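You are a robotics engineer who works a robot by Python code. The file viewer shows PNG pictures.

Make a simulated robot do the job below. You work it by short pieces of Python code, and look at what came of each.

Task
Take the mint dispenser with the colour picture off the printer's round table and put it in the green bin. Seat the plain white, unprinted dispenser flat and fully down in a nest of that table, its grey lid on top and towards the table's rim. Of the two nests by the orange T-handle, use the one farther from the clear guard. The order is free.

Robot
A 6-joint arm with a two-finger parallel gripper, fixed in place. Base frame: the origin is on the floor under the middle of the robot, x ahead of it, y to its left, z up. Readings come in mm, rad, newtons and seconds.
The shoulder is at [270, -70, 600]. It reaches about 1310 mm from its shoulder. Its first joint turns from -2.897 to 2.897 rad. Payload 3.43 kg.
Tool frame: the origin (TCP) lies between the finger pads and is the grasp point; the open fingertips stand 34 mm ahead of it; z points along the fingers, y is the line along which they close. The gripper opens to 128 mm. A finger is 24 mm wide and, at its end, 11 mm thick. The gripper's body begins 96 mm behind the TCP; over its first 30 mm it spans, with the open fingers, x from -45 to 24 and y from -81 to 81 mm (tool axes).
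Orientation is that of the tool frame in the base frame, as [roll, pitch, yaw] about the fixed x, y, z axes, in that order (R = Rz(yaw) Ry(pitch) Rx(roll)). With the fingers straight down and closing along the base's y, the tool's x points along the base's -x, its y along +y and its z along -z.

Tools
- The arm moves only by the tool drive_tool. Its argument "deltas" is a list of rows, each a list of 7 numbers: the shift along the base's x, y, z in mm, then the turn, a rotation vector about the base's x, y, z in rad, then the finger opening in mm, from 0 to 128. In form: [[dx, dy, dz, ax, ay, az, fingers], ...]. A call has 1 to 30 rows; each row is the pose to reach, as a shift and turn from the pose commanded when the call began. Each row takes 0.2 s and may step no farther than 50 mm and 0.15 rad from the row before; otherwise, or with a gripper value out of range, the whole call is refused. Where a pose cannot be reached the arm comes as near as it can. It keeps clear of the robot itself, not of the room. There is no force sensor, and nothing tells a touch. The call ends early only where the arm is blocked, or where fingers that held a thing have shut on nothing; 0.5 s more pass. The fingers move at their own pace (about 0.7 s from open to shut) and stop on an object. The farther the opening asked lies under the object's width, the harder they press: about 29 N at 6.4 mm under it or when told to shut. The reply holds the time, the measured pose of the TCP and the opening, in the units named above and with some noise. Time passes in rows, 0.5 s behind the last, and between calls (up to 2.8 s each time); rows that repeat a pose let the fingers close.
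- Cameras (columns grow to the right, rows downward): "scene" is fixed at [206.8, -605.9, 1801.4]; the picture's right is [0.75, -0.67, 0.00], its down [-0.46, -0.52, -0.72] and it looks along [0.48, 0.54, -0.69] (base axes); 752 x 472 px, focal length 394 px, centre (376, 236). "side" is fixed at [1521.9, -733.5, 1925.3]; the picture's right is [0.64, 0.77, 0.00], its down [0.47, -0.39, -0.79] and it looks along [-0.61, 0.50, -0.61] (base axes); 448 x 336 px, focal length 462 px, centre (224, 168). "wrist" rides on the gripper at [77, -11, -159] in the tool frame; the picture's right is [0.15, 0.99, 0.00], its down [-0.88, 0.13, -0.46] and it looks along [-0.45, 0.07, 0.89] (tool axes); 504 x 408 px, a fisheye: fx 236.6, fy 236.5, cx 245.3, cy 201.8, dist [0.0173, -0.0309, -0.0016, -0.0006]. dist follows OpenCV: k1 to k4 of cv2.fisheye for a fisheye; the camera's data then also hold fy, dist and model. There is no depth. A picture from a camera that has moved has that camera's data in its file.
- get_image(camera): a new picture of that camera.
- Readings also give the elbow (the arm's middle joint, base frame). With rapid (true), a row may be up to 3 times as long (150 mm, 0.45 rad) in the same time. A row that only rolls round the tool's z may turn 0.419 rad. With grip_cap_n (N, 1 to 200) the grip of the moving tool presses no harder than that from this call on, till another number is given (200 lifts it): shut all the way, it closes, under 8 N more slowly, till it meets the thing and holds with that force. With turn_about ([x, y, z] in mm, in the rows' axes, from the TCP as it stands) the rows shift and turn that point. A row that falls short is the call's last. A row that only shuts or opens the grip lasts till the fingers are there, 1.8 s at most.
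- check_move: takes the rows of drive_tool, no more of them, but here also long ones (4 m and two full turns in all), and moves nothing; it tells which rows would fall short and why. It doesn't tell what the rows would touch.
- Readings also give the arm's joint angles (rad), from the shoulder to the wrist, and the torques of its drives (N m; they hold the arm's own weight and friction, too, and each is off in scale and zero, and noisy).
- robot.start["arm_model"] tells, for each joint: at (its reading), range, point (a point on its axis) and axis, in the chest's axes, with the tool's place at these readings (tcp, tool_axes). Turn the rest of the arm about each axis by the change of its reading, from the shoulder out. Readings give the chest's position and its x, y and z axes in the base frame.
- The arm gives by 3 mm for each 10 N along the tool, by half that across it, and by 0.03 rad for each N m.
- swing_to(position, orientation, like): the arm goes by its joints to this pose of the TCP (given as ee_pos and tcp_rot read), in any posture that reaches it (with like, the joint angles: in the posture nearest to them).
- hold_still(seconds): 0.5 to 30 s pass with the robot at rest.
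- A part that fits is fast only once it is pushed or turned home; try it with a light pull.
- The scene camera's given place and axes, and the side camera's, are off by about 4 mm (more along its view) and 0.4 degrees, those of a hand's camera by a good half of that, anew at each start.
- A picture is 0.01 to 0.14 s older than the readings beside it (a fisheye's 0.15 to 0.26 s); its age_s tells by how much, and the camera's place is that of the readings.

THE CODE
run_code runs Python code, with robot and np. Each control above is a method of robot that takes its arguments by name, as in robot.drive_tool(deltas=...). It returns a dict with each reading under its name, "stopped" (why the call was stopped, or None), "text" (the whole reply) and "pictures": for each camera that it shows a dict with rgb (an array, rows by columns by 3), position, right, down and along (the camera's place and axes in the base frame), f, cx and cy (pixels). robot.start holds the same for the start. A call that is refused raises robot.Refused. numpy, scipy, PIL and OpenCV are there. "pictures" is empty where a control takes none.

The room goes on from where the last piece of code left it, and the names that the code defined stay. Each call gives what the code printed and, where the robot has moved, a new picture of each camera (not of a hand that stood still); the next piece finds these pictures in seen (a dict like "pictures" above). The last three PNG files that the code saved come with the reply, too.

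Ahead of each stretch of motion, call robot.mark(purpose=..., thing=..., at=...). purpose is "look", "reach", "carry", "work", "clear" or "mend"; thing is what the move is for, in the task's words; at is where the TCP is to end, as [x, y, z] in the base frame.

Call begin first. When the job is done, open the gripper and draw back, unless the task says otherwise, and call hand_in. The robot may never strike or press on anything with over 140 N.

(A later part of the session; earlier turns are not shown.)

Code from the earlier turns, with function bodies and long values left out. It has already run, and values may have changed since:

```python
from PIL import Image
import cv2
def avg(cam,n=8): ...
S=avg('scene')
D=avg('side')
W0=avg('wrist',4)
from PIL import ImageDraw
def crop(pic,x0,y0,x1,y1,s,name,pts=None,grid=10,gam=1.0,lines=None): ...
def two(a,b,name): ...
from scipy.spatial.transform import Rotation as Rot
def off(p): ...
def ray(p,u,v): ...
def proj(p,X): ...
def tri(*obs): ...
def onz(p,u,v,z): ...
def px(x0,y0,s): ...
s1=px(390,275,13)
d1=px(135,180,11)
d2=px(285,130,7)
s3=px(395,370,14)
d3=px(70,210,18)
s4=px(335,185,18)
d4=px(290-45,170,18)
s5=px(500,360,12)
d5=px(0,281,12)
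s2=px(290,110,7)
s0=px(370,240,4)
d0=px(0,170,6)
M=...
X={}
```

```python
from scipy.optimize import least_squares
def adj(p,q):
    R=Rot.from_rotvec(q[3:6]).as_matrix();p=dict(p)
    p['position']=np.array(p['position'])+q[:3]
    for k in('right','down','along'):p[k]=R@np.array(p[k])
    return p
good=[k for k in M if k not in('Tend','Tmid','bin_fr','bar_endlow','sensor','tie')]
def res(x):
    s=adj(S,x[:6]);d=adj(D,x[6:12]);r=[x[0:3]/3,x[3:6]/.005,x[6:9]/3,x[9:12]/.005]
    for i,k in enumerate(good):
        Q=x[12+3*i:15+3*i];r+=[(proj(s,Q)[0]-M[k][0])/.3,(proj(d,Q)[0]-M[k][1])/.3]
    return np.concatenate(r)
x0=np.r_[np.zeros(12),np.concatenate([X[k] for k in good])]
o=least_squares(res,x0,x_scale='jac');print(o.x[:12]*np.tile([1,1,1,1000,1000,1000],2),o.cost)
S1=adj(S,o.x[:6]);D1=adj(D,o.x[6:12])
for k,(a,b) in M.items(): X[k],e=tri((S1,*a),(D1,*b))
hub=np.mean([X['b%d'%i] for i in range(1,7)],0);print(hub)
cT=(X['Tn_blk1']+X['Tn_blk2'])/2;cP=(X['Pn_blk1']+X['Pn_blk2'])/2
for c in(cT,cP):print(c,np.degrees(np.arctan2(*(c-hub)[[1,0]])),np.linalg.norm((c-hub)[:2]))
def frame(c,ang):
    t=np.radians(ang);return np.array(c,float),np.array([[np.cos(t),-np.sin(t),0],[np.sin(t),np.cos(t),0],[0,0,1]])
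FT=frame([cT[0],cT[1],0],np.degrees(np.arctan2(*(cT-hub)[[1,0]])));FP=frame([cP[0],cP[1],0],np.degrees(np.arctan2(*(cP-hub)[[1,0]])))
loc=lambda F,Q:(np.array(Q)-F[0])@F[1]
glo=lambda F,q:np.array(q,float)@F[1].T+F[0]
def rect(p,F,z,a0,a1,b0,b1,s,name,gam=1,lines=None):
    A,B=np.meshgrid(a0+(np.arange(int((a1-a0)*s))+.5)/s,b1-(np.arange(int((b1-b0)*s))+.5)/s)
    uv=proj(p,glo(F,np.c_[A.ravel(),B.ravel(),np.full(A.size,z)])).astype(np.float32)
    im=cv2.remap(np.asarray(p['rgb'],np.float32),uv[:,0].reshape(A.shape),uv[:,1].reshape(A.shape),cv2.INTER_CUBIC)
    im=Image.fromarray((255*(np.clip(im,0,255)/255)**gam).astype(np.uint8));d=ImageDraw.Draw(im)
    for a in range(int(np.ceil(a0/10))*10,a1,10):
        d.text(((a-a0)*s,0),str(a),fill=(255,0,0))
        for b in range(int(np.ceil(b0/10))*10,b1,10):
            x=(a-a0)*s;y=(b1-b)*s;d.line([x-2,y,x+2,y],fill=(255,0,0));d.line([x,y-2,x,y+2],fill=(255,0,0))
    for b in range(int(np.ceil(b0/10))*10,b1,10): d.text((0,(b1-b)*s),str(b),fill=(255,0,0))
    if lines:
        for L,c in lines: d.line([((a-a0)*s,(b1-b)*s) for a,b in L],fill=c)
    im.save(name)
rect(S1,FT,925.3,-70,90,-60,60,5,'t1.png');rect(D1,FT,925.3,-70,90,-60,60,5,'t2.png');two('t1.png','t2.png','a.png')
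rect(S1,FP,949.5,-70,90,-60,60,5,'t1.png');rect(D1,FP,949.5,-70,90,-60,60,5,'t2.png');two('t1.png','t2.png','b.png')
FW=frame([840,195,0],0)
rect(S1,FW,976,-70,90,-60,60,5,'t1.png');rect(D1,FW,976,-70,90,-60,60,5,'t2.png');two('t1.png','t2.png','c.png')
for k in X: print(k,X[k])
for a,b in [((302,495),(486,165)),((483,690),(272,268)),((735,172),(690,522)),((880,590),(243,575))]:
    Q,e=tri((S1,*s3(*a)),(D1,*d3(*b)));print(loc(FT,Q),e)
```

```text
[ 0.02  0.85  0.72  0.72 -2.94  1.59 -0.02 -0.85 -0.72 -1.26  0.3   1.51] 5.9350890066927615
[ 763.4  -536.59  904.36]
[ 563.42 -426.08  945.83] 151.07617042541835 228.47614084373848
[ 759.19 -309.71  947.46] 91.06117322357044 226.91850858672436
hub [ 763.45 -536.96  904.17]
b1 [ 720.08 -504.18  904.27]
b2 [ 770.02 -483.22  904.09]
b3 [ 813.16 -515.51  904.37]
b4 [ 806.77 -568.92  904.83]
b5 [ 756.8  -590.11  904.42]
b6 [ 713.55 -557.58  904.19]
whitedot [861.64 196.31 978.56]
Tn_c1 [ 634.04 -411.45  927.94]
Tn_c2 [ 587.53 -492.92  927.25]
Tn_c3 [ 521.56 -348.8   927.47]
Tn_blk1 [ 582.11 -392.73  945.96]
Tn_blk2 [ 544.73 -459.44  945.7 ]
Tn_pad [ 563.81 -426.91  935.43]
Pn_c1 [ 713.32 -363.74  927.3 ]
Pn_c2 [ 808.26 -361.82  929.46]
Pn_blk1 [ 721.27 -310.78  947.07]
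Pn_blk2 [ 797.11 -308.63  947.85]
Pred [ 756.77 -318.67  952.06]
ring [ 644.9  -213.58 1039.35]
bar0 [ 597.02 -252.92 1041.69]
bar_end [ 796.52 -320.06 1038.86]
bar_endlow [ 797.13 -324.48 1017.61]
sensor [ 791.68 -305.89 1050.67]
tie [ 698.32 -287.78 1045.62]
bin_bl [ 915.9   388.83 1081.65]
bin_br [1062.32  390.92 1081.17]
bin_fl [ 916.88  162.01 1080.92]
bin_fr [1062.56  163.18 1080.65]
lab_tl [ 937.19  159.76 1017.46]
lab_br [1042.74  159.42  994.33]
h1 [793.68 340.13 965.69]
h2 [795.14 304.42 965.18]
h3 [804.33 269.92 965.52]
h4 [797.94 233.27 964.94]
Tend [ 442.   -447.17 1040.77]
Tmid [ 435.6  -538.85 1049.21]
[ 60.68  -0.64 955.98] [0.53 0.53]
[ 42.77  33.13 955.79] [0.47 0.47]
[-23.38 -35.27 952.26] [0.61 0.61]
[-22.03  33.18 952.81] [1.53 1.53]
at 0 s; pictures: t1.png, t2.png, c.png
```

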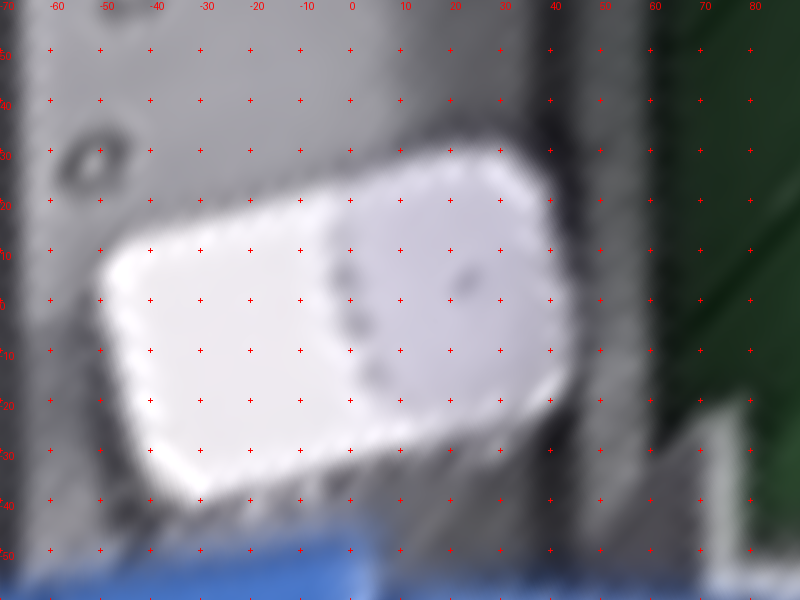

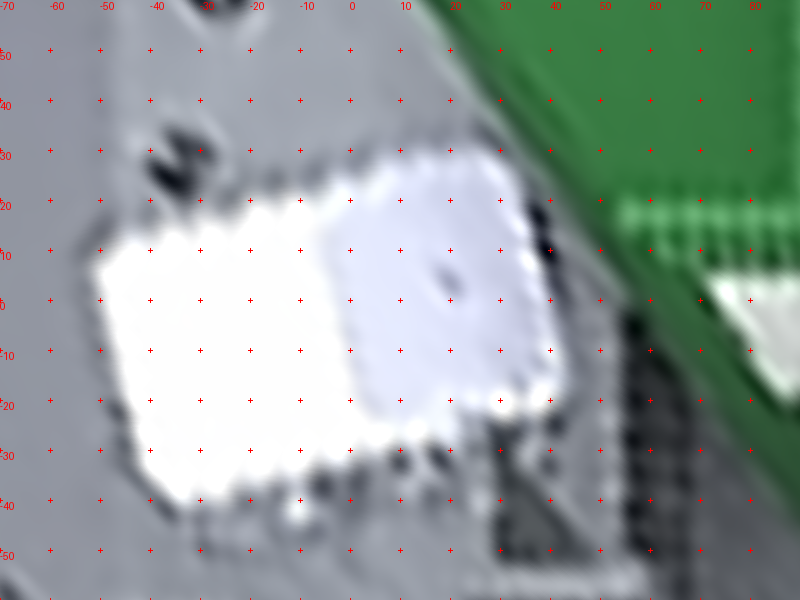

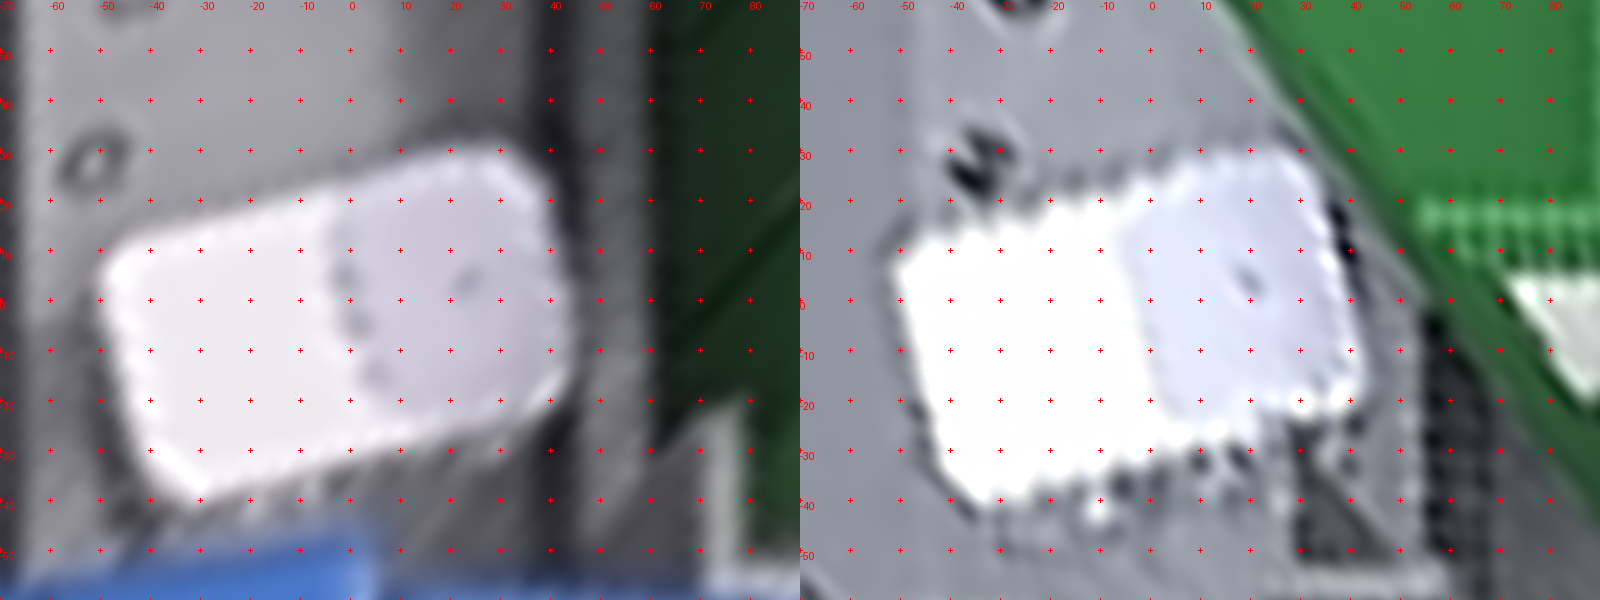

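```python
import io,os
T1='/tmp/t1.bmp';T2='/tmp/t2.bmp'
try: open(T1,'wb').close()
except Exception as e: T1='t1.bmp';T2='t2.bmp'
rect(S1,FT,927.5,-70,90,-60,60,5,T1);rect(D1,FT,927.5,-70,90,-60,60,5,T2);two(T1,T2,'a.png')
rect(S1,FT,945.8,-70,90,-60,60,5,T1);rect(D1,FT,945.8,-70,90,-60,60,5,T2);two(T1,T2,'b.png')
rect(S1,FP,952,-70,90,-60,60,5,T1);rect(D1,FP,952,-70,90,-60,60,5,T2);two(T1,T2,'c.png')
for k in ['ring','bar0','tie','bar_end','bar_endlow','sensor']: print(k,loc(FP,X[k]),loc(FT,X[k]))
print(loc(FT,X['Tend']),loc(FT,X['Tmid']))
# finger outline in tool frame
def TR(r): return np.array(r['ee_pos'],float),Rot.from_euler('xyz',r['tcp_rot']).as_matrix()
p0,R0=TR(robot.start)
w=px(0,0,2.5)
for (a,y) in [((432,397),-64),((424,455),-64),((330,607),-64),((255,590),-64),((795,450),64),((779,495),64),((860,667),64),((950,668),64)]:
    o_,d_=ray(W0,*w(*a));o_=(o_-p0)@R0;d_=d_@R0;print(a,o_+d_*(y-o_[1])/d_[1])
crop(D,235,225,310,315,12,T1);crop(S,450,190,520,280,12,T2);two(T1,T2,'d.bmp')
```

```text
ring [  98.22  112.49 1039.35] [  31.46 -225.41 1039.35]
bar0 [  59.78  161.1  1041.69] [  54.34 -167.82 1041.69]
tie [  23.05   60.46 1045.62] [ -51.18 -186.29 1045.62]
bar_end [ -11.04  -37.13 1038.86] [-152.75 -205.54 1038.86]
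bar_endlow [ -15.48  -37.66 1017.61] [-155.42 -201.96 1017.61]
sensor [   3.21  -32.55 1050.67] [-141.65 -215.6  1050.67]
[  96.07   77.18 1040.77] [  57.33  160.52 1049.21]
(432, 397) [ 11.87 -64.    30.84]
(424, 455) [ -6.58 -64.    22.71]
(330, 607) [-11.52 -64.   -58.01]
(255, 590) [ 13.16 -64.   -86.26]
(795, 450) [11.27 64.   29.98]
(779, 495) [-8.23 64.   33.15]
(860, 667) [-10.61  64.   -58.23]
(950, 668) [ 13.93  64.   -86.44]
at 0 s; pictures: a.png, b.png, c.png
```

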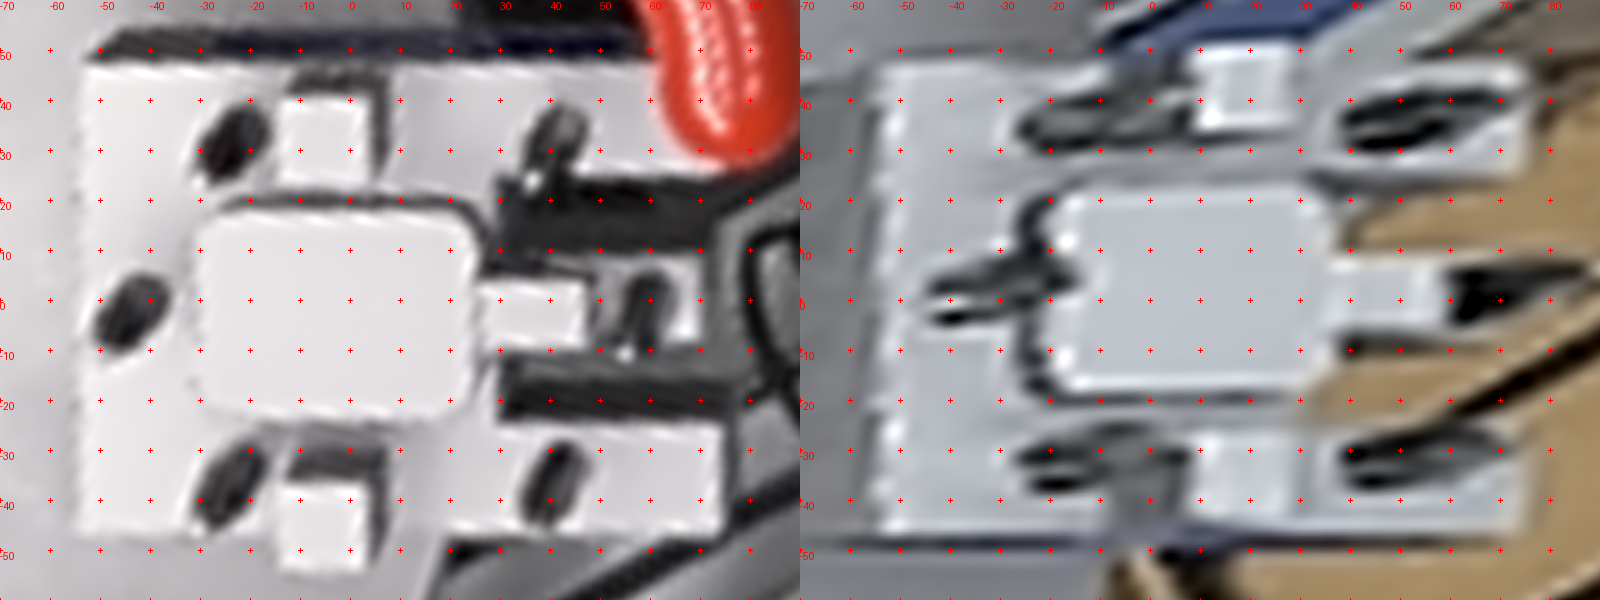

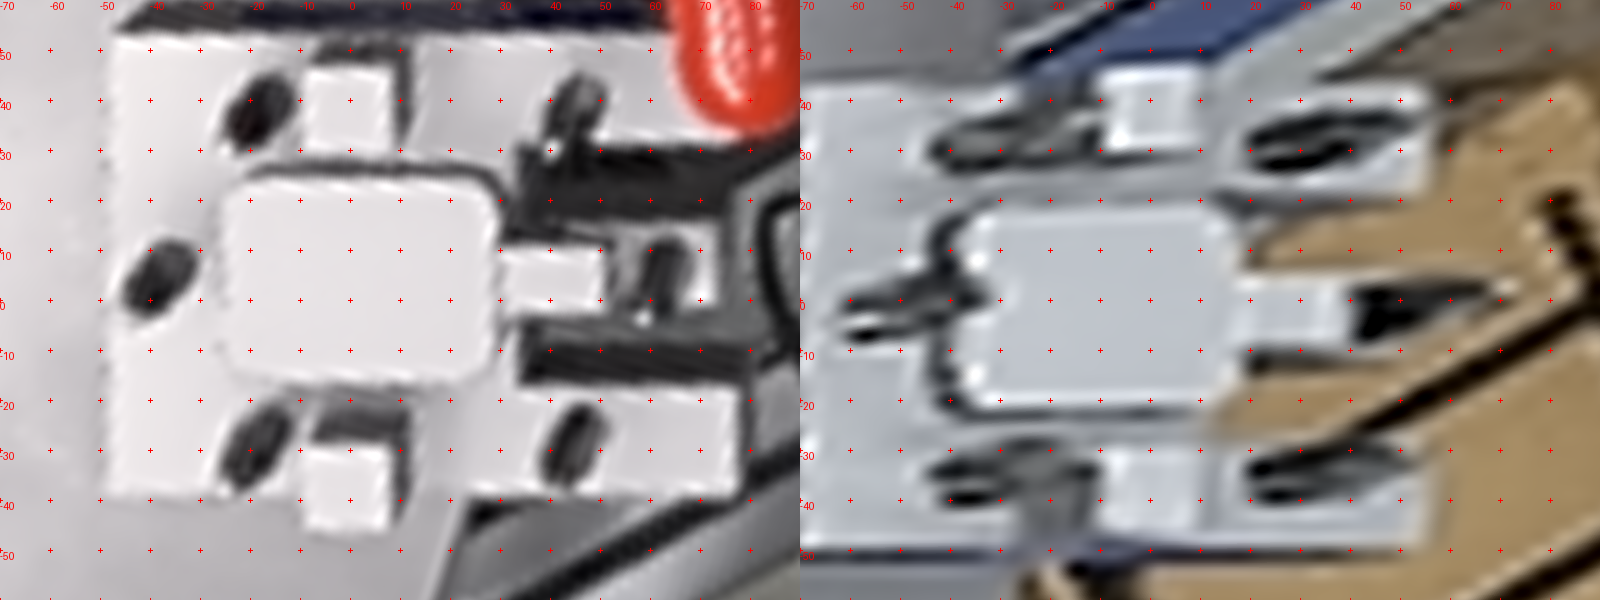

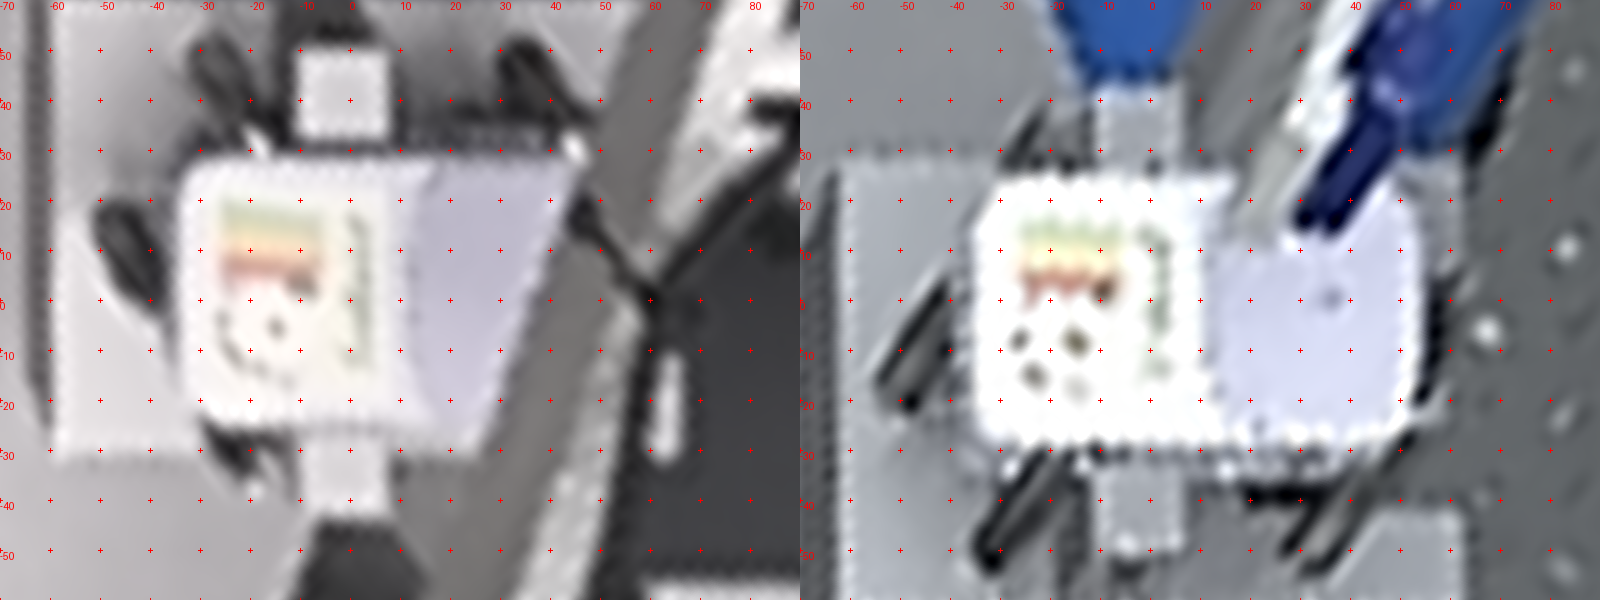

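```python
crop(D,235,185,310,315,9,T1);crop(S,440,150,520,280,9,T2);two(T1,T2,'a.png')
crop(W0,60,140,200,260,6,T1,gam=.6);crop(W0,290,160,430,280,6,T2,gam=.6);two(T1,T2,'b.png')
crop(D,120,220,330,336,7,'c.png')
```

```text
at 0 s; pictures: a.png, b.png, c.png
```

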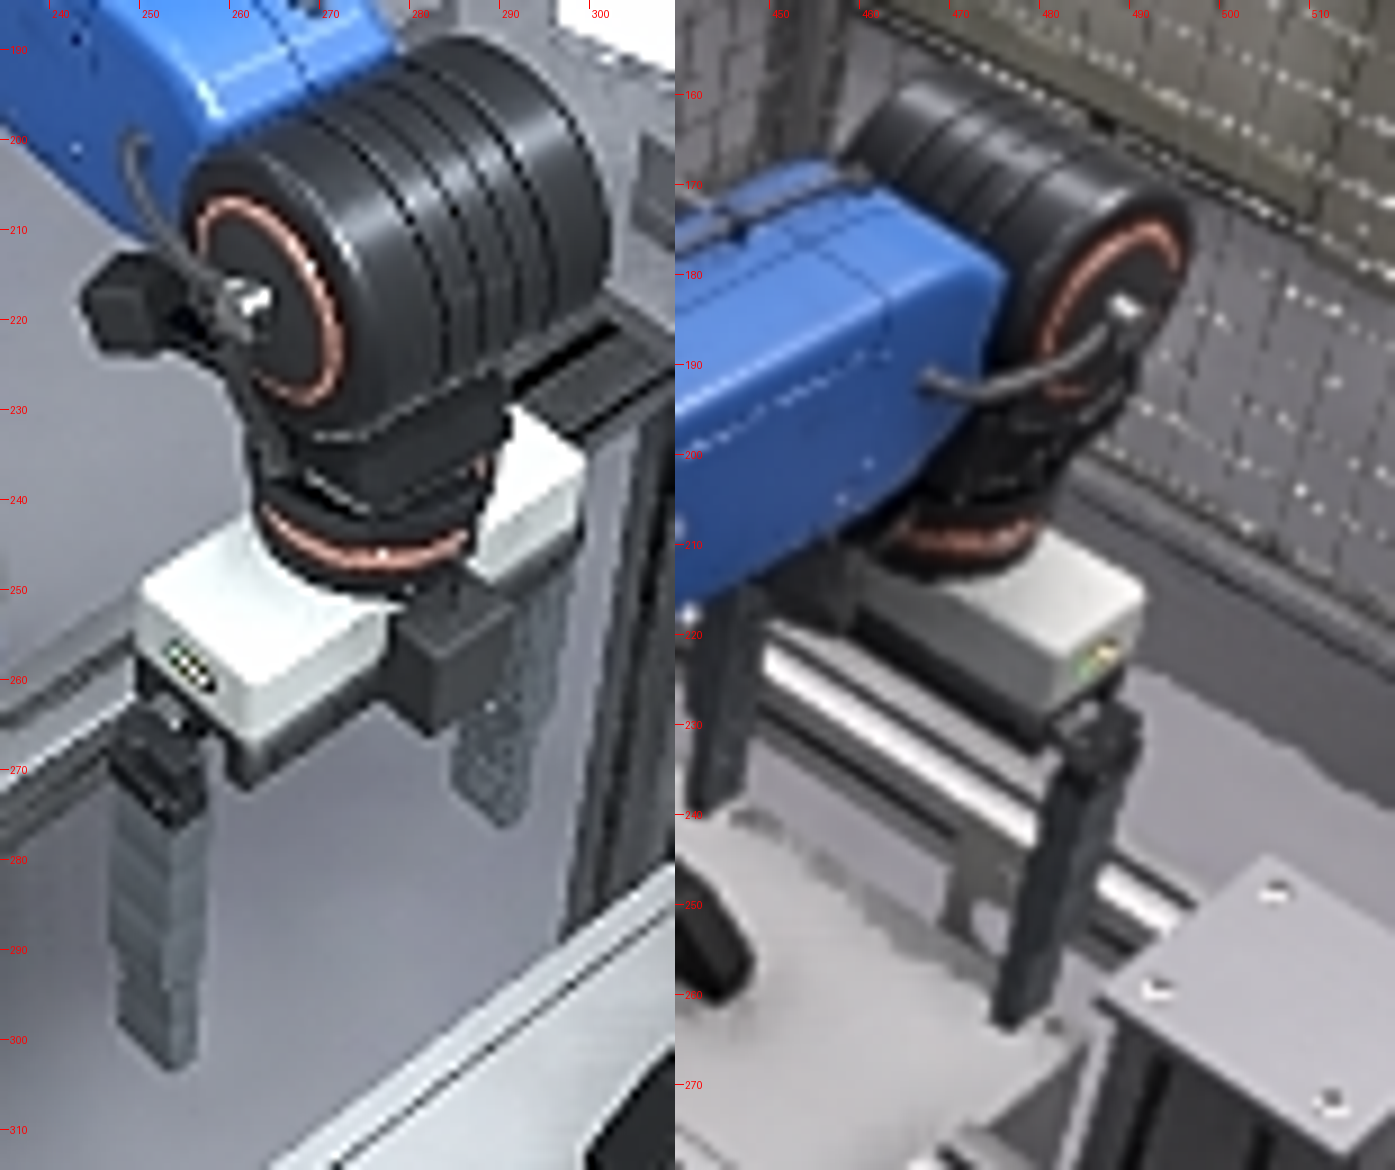

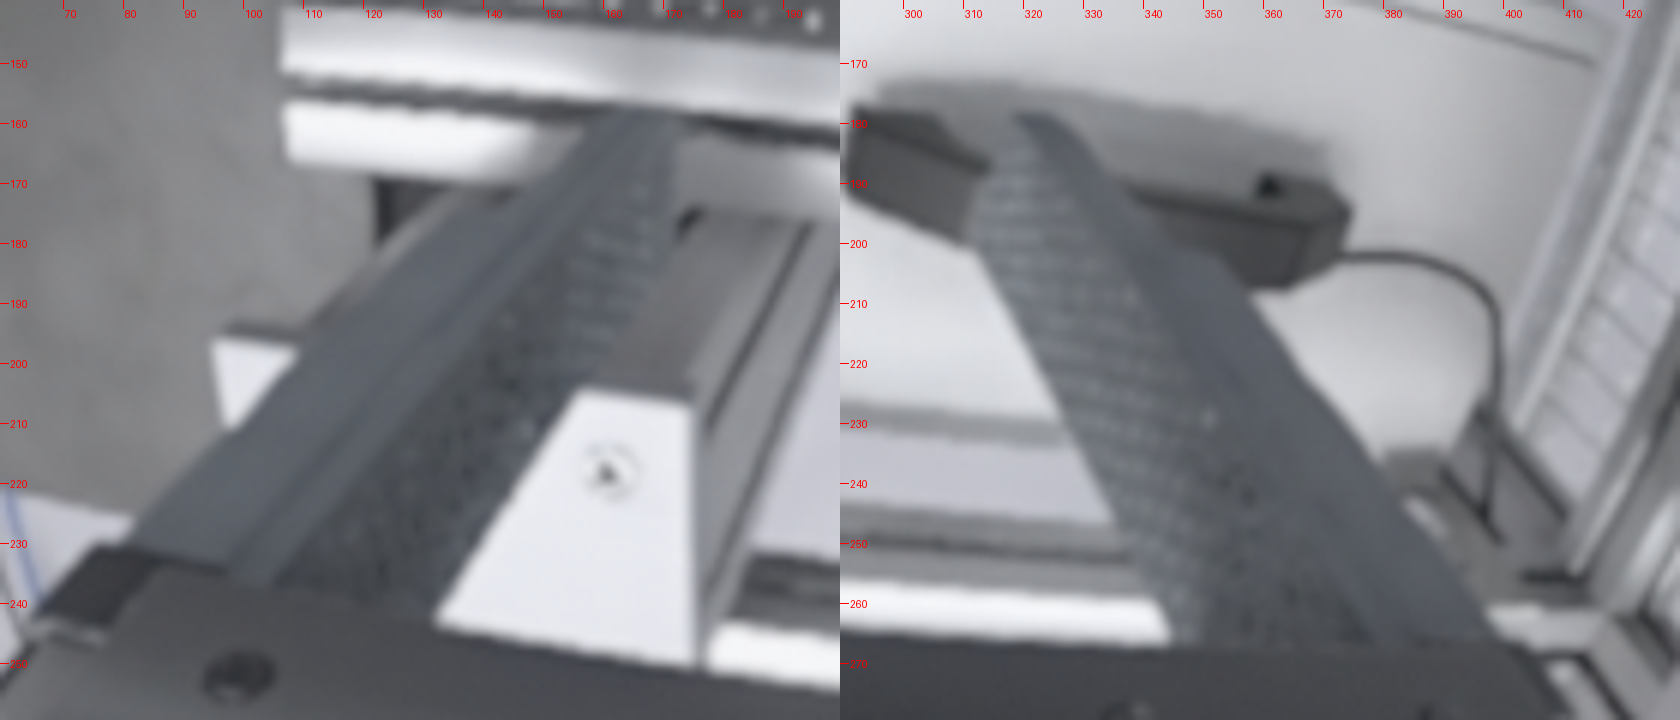

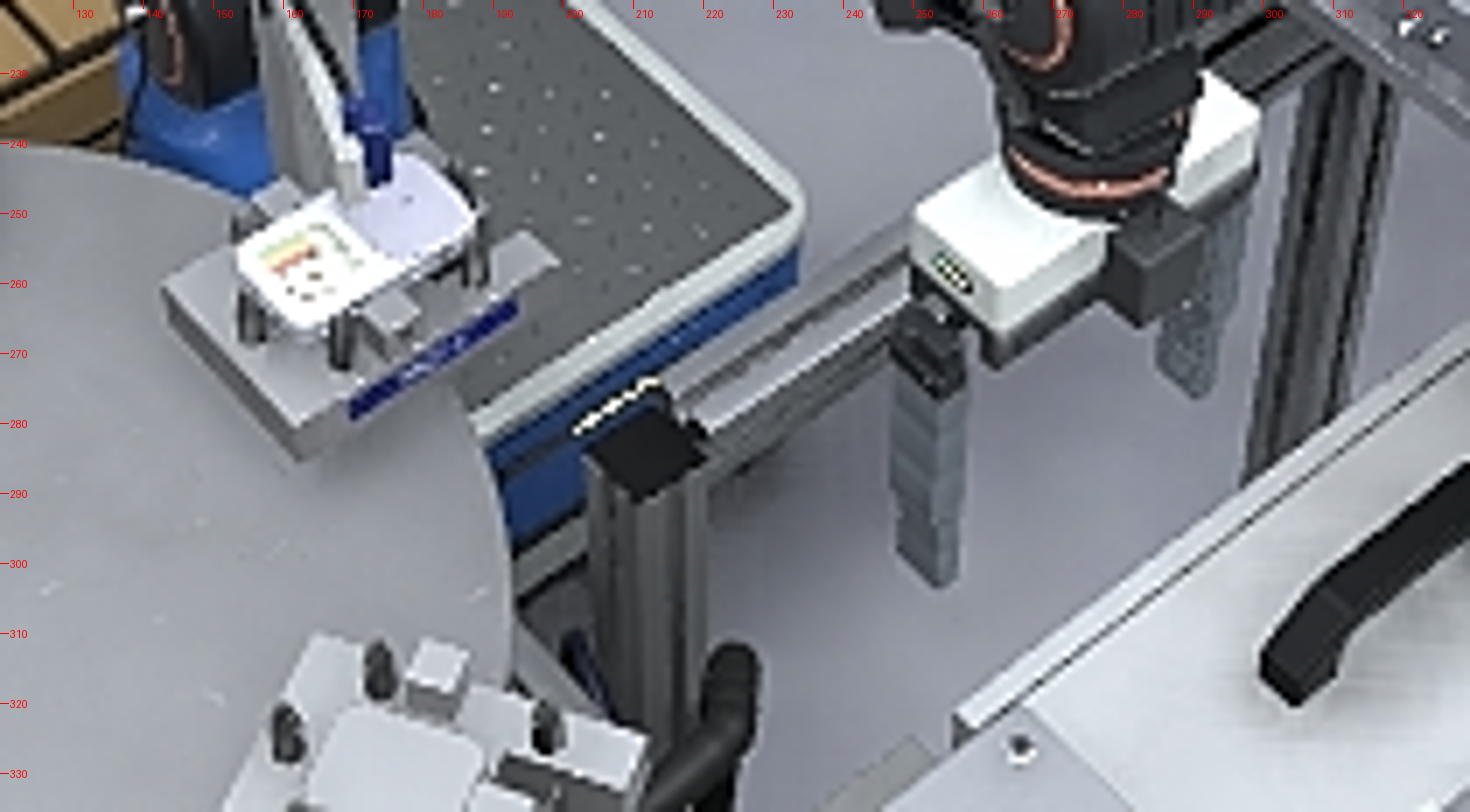

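```python
d6=px(120,220,7);d7=px(235,185,9);s7=px(440-75,150,9)
for n,a in [('top',(404,42)),('right',(551,175)),('front',(362,275)),('left',(205,140))]:
    Q=onz(D1,*d1(*a),1038.5);print(n,Q,loc(FP,Q))
Q,e=tri((S1,*s1(365,275)),(D1,*d1(393,268)));print('lever',Q,loc(FP,Q),e)
print('platescrew',tri((S1,*s7(1158,988)),(D1,*d6(1020,746))),tri((S1,*s7(1277,890)),(D1,*d6(1020,746))),tri((S1,*s7(1277,890)),(D1,*d6(1020,746)),(W0,160.8,218)))
for a,b in [((1143,587),(250,715)),((1060,658),(140,585)),((1095,660),(187,668)),((1122,308),(250,297)),((1005,1028),(118,1020)),((1040,752),(137,690))]:
    Q,e=tri((S1,*s7(*a)),(D1,*d7(*b)));print('grip',(Q-p0)@R0,e)
for z in (800,850,900,950):
    Q=onz(D1,*d6(645,452),z);print('cap',Q,proj(S1,Q),proj(W0,Q))
print('binfloor',tri((S1,*s2(556,335)),(D1,*d2(862,480))))
for z in (965,970,975,980): print(z,onz(S1,*s2(556,335),z),onz(D1,*d2(607,343),z))
crop(S,340,220,540,400,6,'a.png',gam=.8)
```

```text
top [ 601.78 -181.15 1038.5 ] [ 131.45  155.   1038.5 ]
right [ 671.82 -182.24 1038.5 ] [ 129.06   84.99 1038.5 ]
front [ 672.54 -242.57 1038.5 ] [  68.73   85.4  1038.5 ]
left [ 601.79 -245.01 1038.5 ] [  67.6   156.18 1038.5 ]
lever [ 674.17 -234.63 1036.99] [  76.64   83.62 1036.99] [0.51 0.51]
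platescrew (array([1059.36, -216.25,  874.01]), array([0.12, 0.12])) (array([1081.19, -238.88,  924.22]), array([2.03, 2.03])) (array([1071.06, -222.82,  895.38]), array([29.83,  4.61, 29.02]))
grip [ -26.33  -66.1  -142.89] [5.1 5.1]
grip [  22.1   -66.26 -147.07] [0.31 0.31]
grip [   0.81  -67.21 -133.51] [0.89 0.89]
grip [   3.86  -48.66 -259.92] [1.63 1.63]
grip [ 11.21 -76.37  24.1 ] [1.51 1.51]
grip [  20.38  -66.99 -106.29] [0.52 0.52]
cap [ 821.45 -205.57  800.  ] [[438.28 311.83]] [[200.08  11.04]]
cap [ 852.59 -229.08  850.  ] [[453.12 301.09]] [[163.29  24.08]]
cap [ 883.74 -252.59  900.  ] [[468.8  289.75]] [[113.69  47.6 ]]
cap [ 914.88 -276.1   950.  ] [[485.39 277.75]] [[52.03 88.96]]
binfloor (array([1056.31,  386.59,  968.17]), array([1.53, 1.53]))
965 [1058.35  387.97  965.  ] [922.99 385.18 965.  ]
970 [1053.27  382.04  970.  ] [926.11 379.34 970.  ]
975 [1048.18  376.11  975.  ] [929.23 373.51 975.  ]
980 [1043.09  370.18  980.  ] [932.35 367.68 980.  ]
at 0 s; pictures: a.png
```

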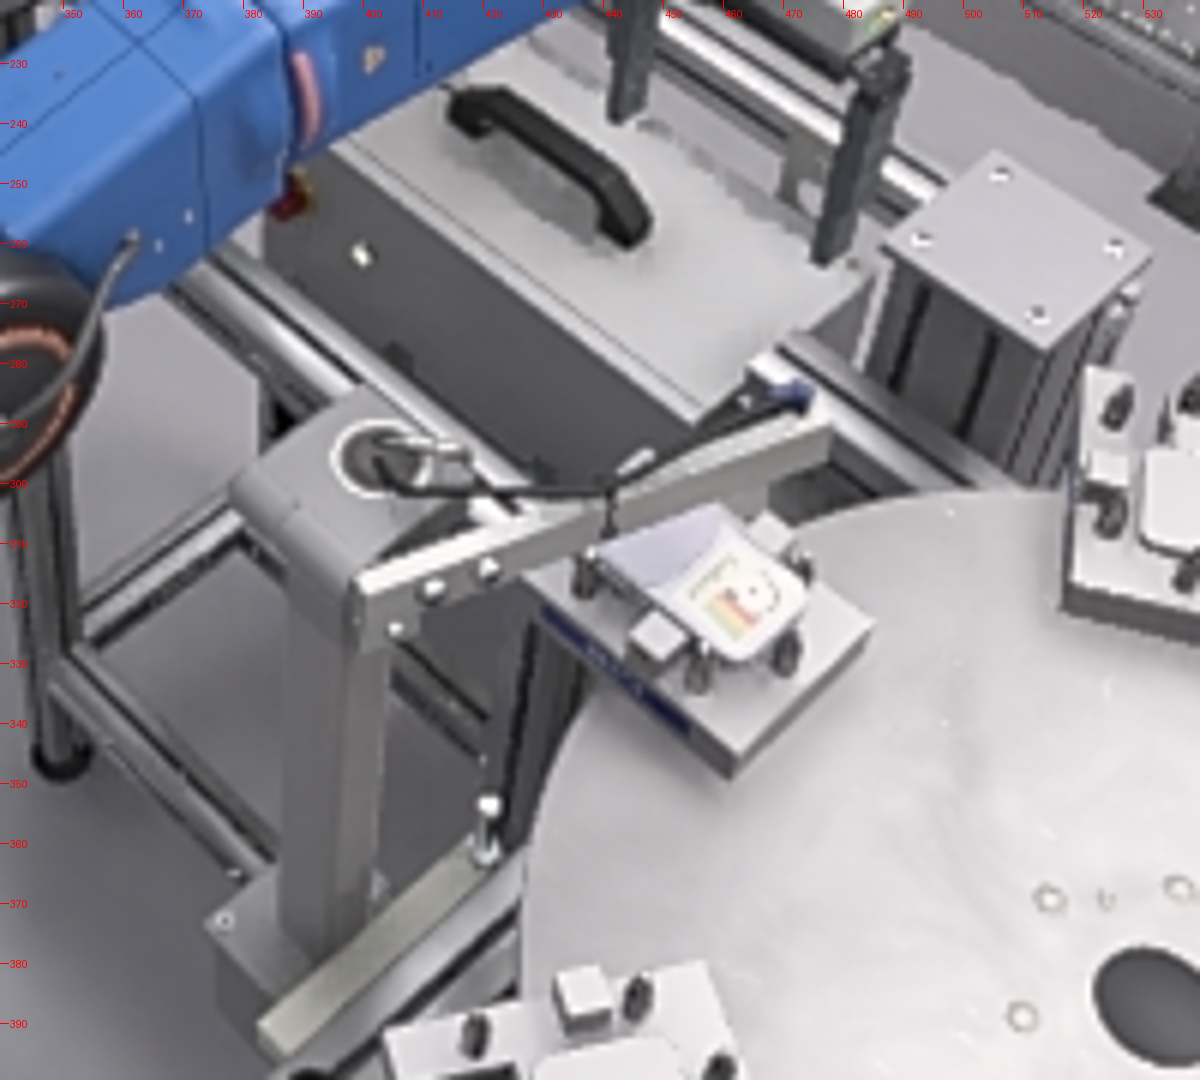

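```python
from scipy.interpolate import CubicSpline,PchipInterpolator
def Rtool(az,tilt=0):
    # tool x towards azimuth az; top of the tool leans towards az by tilt
    t=np.radians(az);k=np.radians(tilt);a=np.array([np.cos(t),np.sin(t),0]);up=np.array([0,0,1.])
    x=np.cos(k)*a-np.sin(k)*up;z=-np.sin(k)*a-np.cos(k)*up
    return np.c_[x,np.cross(z,x),z]
cmd=dict(p=p0.copy(),R=R0.copy(),g=128.)
def bez(P,s):
    P=[np.array(q,float) for q in P]
    from math import comb
    n=len(P)-1;s=np.asarray(s)[:,None]
    return sum(comb(n,i)*(1-s)**(n-i)*s**i*P[i] for i in range(n+1))
def sm(s,a=0,b=1):
    t=np.clip((s-a)/(b-a),0,1);return t*t*(3-2*t)
def timeit(Ps,Rs,Gs,vmax=42,wmax=.125,nmin=2):
    dl=np.linalg.norm(np.diff(Ps,axis=0),axis=1)/vmax
    da=(Rot.from_matrix(Rs[1:])*Rot.from_matrix(Rs[:-1]).inv()).magnitude()/wmax
    L=np.r_[0,np.cumsum((dl**4+da**4)**.25+1e-9)]
    n=nmin
    while True:
        v=np.minimum(1,np.minimum(np.arange(1,n+1)/3,(np.arange(n,0,-1)-.3)/3.5))
        if v.sum()>=L[-1]:break
        n+=1
    idx=np.clip(np.searchsorted(L,np.cumsum(v)/v.sum()*L[-1]),0,len(L)-1);idx[-1]=len(L)-1
    return [(Ps[i],Rs[i],float(Gs[i])) for i in idx]
def rows(path):
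    return [[*map(float,p-cmd['p']),*map(float,Rot.from_matrix(R@cmd['R'].T).as_rotvec()),g] for p,R,g in path]
LOG=[]
def go(path,**kw):
    r=robot.drive_tool(deltas=rows(path),**kw)
    cmd.update(p=np.array(path[-1][0]),R=np.array(path[-1][1]),g=path[-1][2]);LOG.append((dict(cmd),r))
    p,R=TR(r);print(r['text']);print('stopped',r['stopped'],'err',p-cmd['p'],1000*Rot.from_matrix(R@cmd['R'].T).as_rotvec());return r
ss=np.linspace(0,1,1001)
RP=Rtool(91.06,25)
tipP=glo(FP,[18,0,945]);gP=tipP-34*RP[:,2]
pre=gP-75*RP[:,2]
Ps=bez([cmd['p'],cmd['p']+[-70,-20,110],pre-55*RP[:,2]+[10,0,0],pre],ss)
Rs=np.array([Rtool(180+(91.06-180)*u,25*u) for u in np.clip(ss/.92,0,1)])
path=timeit(Ps,Rs,128+(72-128)*sm(ss,0,.7))
for p,R,g in path:print(p,loc(FP,p+34*R[:,2]),round(g))
print(robot.check_move(deltas=rows(path))['text'])
print(np.array([robot.get_image(camera='wrist')['pictures']['wrist']['position'] for i in range(4)]))
print(robot.get_image(camera='wrist').keys())
```

```text
[ 986.26 -130.6   932.28] [ 174.85 -230.7   898.29] 128
[ 976.59 -133.67  945.57] [ 171.85 -221.65  911.59] 127
[ 960.5  -139.28  964.69] [ 166.19 -206.43  930.75] 123
[ 943.06 -145.87  982.37] [ 159.36 -189.78  948.51] 118
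[ 924.65 -153.29  998.51] [ 151.53 -172.03  964.76] 111
[ 905.62 -161.37 1013.02] [ 142.88 -153.51  979.42] 104
[ 886.33 -169.94 1025.83] [ 133.58 -134.54  992.39] 96
[ 866.83 -178.98 1036.99] [ 123.67 -115.17 1003.76] 88
[ 847.8 -188.2 1046.2] [ 113.49  -96.04 1013.21] 82
[ 829.63 -197.43 1053.36] [ 103.22  -77.52 1020.64] 76
[ 812.42 -206.62 1058.44] [  92.92  -59.71 1026.02] 73
[ 796.64 -215.6  1061.25] [  82.82  -43.06 1029.17] 72
[ 783.16 -223.91 1061.58] [  73.42  -28.46 1029.87] 72
[ 771.98 -231.63 1059.37] [  64.67  -15.9  1028.06] 72
[ 765.3  -236.99 1055.8 ] [  58.57   -7.99 1024.83] 72
[ 760.36 -241.97 1050.22] [  53.33   -2.42 1019.41] 72
[ 758.01 -245.65 1043.79] [  49.7    -0.   1012.97] 72
every row is in reach
[[ 915.2 -139.1 1084.5]
 [ 915.2 -139.1 1084.5]
 [ 915.2 -139.1 1084.5]
 [ 915.2 -139.1 1084.5]]
dict_keys(['stopped', 'text', 'taken', 'pictures'])
at 0 s; pictures: scene, wrist, side
```

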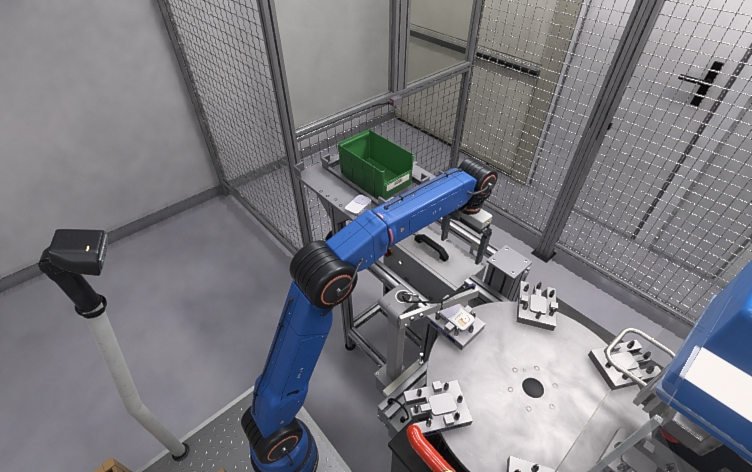

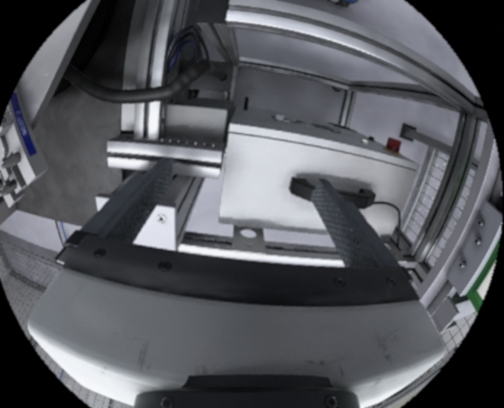

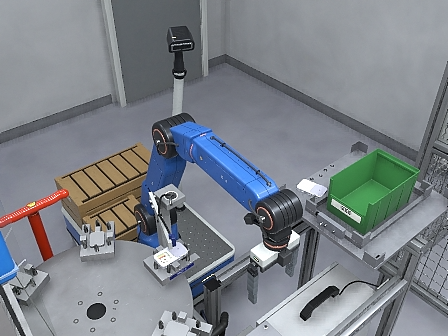

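```python
pre=glo(FP,[62,0,1000])-34*RP[:,2]
Ps=bez([cmd['p'],cmd['p']+[-70,-15,95],pre+[18,42,42],pre],ss)
path=timeit(Ps,Rs,128+(72-128)*sm(ss,0,.7))
robot.mark(purpose='reach',thing='mint dispenser with the colour picture',at=[float(v) for v in gP])
r=go(path)
W1=avg('wrist',5);Sa=avg('scene',4);Da=avg('side',4);r1=r
crop(W1,120,60,400,270,5,'a.png',grid=20)
```

```text
time_s: 4.5
ee_pos: [756.6, -233.5, 1033.5]
tcp_rot: [-3.132, 0.436, 1.594]
gripper_width: 73.3
joint angles: [0.117, -0.068, 0.0, 1.546, -0.433, 1.604, 1.405]
joint torques: [1.73, -16.44, -2.12, -15.9, -0.09, -0.53, 1.18]
elbow: [278.7, -69.8, 1170.4]
joints allow a turn about the tool's z of: [1.571, -4.363]
chest position: [270.8, -0.8, 597.9]
chest axes: [[1.0, 0.0, -0.0014], [0.0, 1.0, 0.0008], [0.0014, -0.0008, 1.0]]
stopped None err [-1.18 -0.15  2.69] [0.15 8.7  0.65]
at 5 s; pictures: scene, wrist, side, a.png
```

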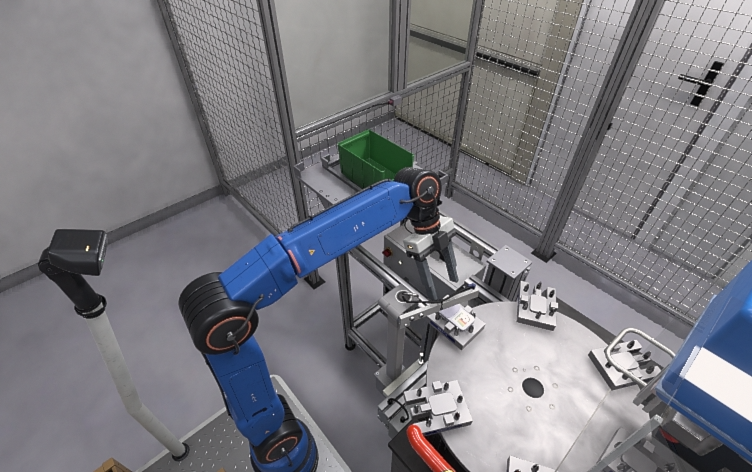

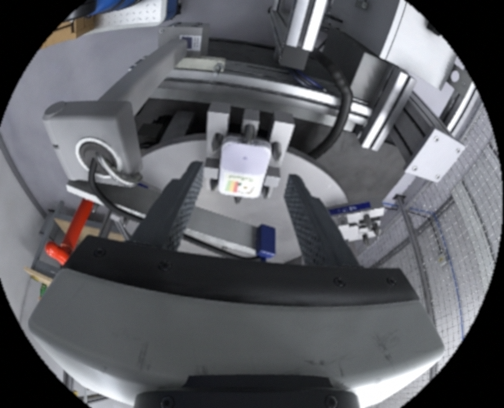

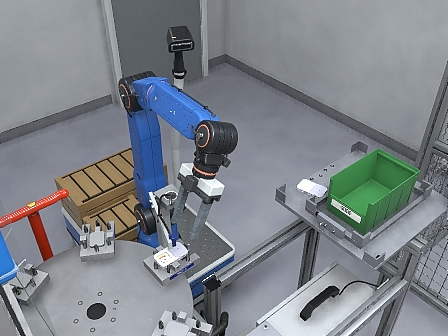

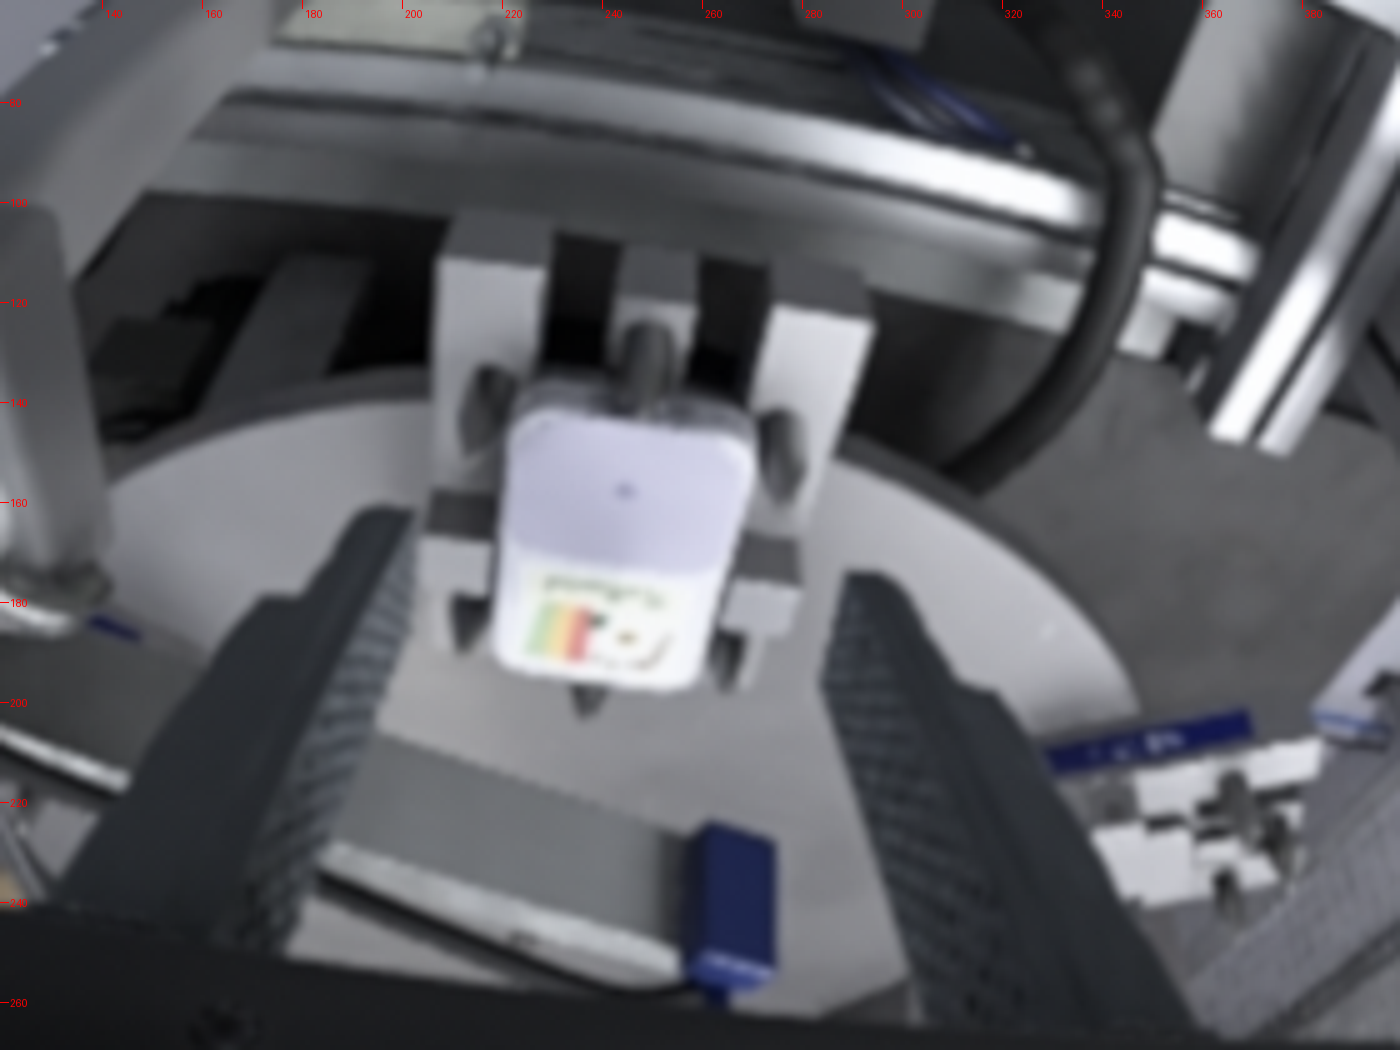

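```python
def seg(pts,n=6):
    pts=np.array(pts,float);return np.concatenate([np.linspace(pts[i],pts[i+1],n) for i in range(len(pts)-1)])
def box(a0,a1,b0,b1,z):return seg([[a0,b0,z],[a1,b0,z],[a1,b1,z],[a0,b1,z],[a0,b0,z]])
def circ(a,b,z,r):t=np.linspace(0,2*np.pi,20);return np.c_[a+r*np.cos(t),b+r*np.sin(t),np.full(20,z)]
def rrect(ca,cb,L,Wd,rad,z,n=8):
    o=[]
    for i,(sa,sb) in enumerate([(1,1),(-1,1),(-1,-1),(1,-1)]):
        t=np.linspace(0,np.pi/2,n)+i*np.pi/2
        o.append(np.c_[ca+sa*(L/2-rad)+rad*np.cos(t),cb+sb*(Wd/2-rad)+rad*np.sin(t),np.full(n,z)])
    o=np.concatenate(o);return seg(np.r_[o,o[:1]],3)
PINS=[(-22,33),(-22,-33),(42,33),(42,-33),(-41,0),(60,0)]
def nestlines(p,F,disp=True):
    L=[box(-54,75,-47,47,927.5),box(-9,9,29,47,945.8),box(-9,9,-47,-29,945.8)]
    for a,b in PINS:L+=[circ(a,b,927.5,5),seg([[a,b,927.5],[a,b,955]])]
    L.append(rrect(9.7,0,89,54,10,951) if disp else rrect(0,0,54,41,8,935.4))
    return [(proj(p,glo(F,l)),(255,255,0)) for l in L]
def finglines(p,r):
    pp,R=TR(r);g=r['gripper_width']/2;L=[]
    for s in(1,-1):L.append(seg([[12,s*g,-80],[12,s*g,34],[-12,s*g,34],[-12,s*g,-80]]));L.append(seg([[12,s*g,34],[12,s*(g+11),34],[12,s*(g+11),0]]))
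    return [(proj(p,l@R.T+pp),(0,255,255)) for l in L]
crop(W1,170,95,320,215,9,'a.png',lines=nestlines(W1,FP)+finglines(W1,r1))
crop(W1,170,95,320,215,9,'b.png',gam=.75)
crop(Da,160,150,235,260,9,T1,lines=finglines(D1,r1));crop(Sa,395,200,475,310,9,T2,lines=finglines(S1,r1));two(T1,T2,'c.png')
pp,R=TR(r1);print((W1['position']-pp)@R,(W0['position']-p0)@R0, r1['pictures'].keys())
for k in('right','down','along'):print(1000*W1[k]@R,1000*W0[k]@R0)
```

```text
[  75.27  -11.49 -160.07] [  75.79   -9.37 -159.43] dict_keys([])
[147.25 989.12  -2.41] [145.19 989.31   3.25]
[-880.52  129.91 -455.83] [-880.82  130.86 -454.93]
[-450.51   69.26  890.06] [-450.46   63.17  890.53]
at 5 s; pictures: a.png, b.png, c.png
```

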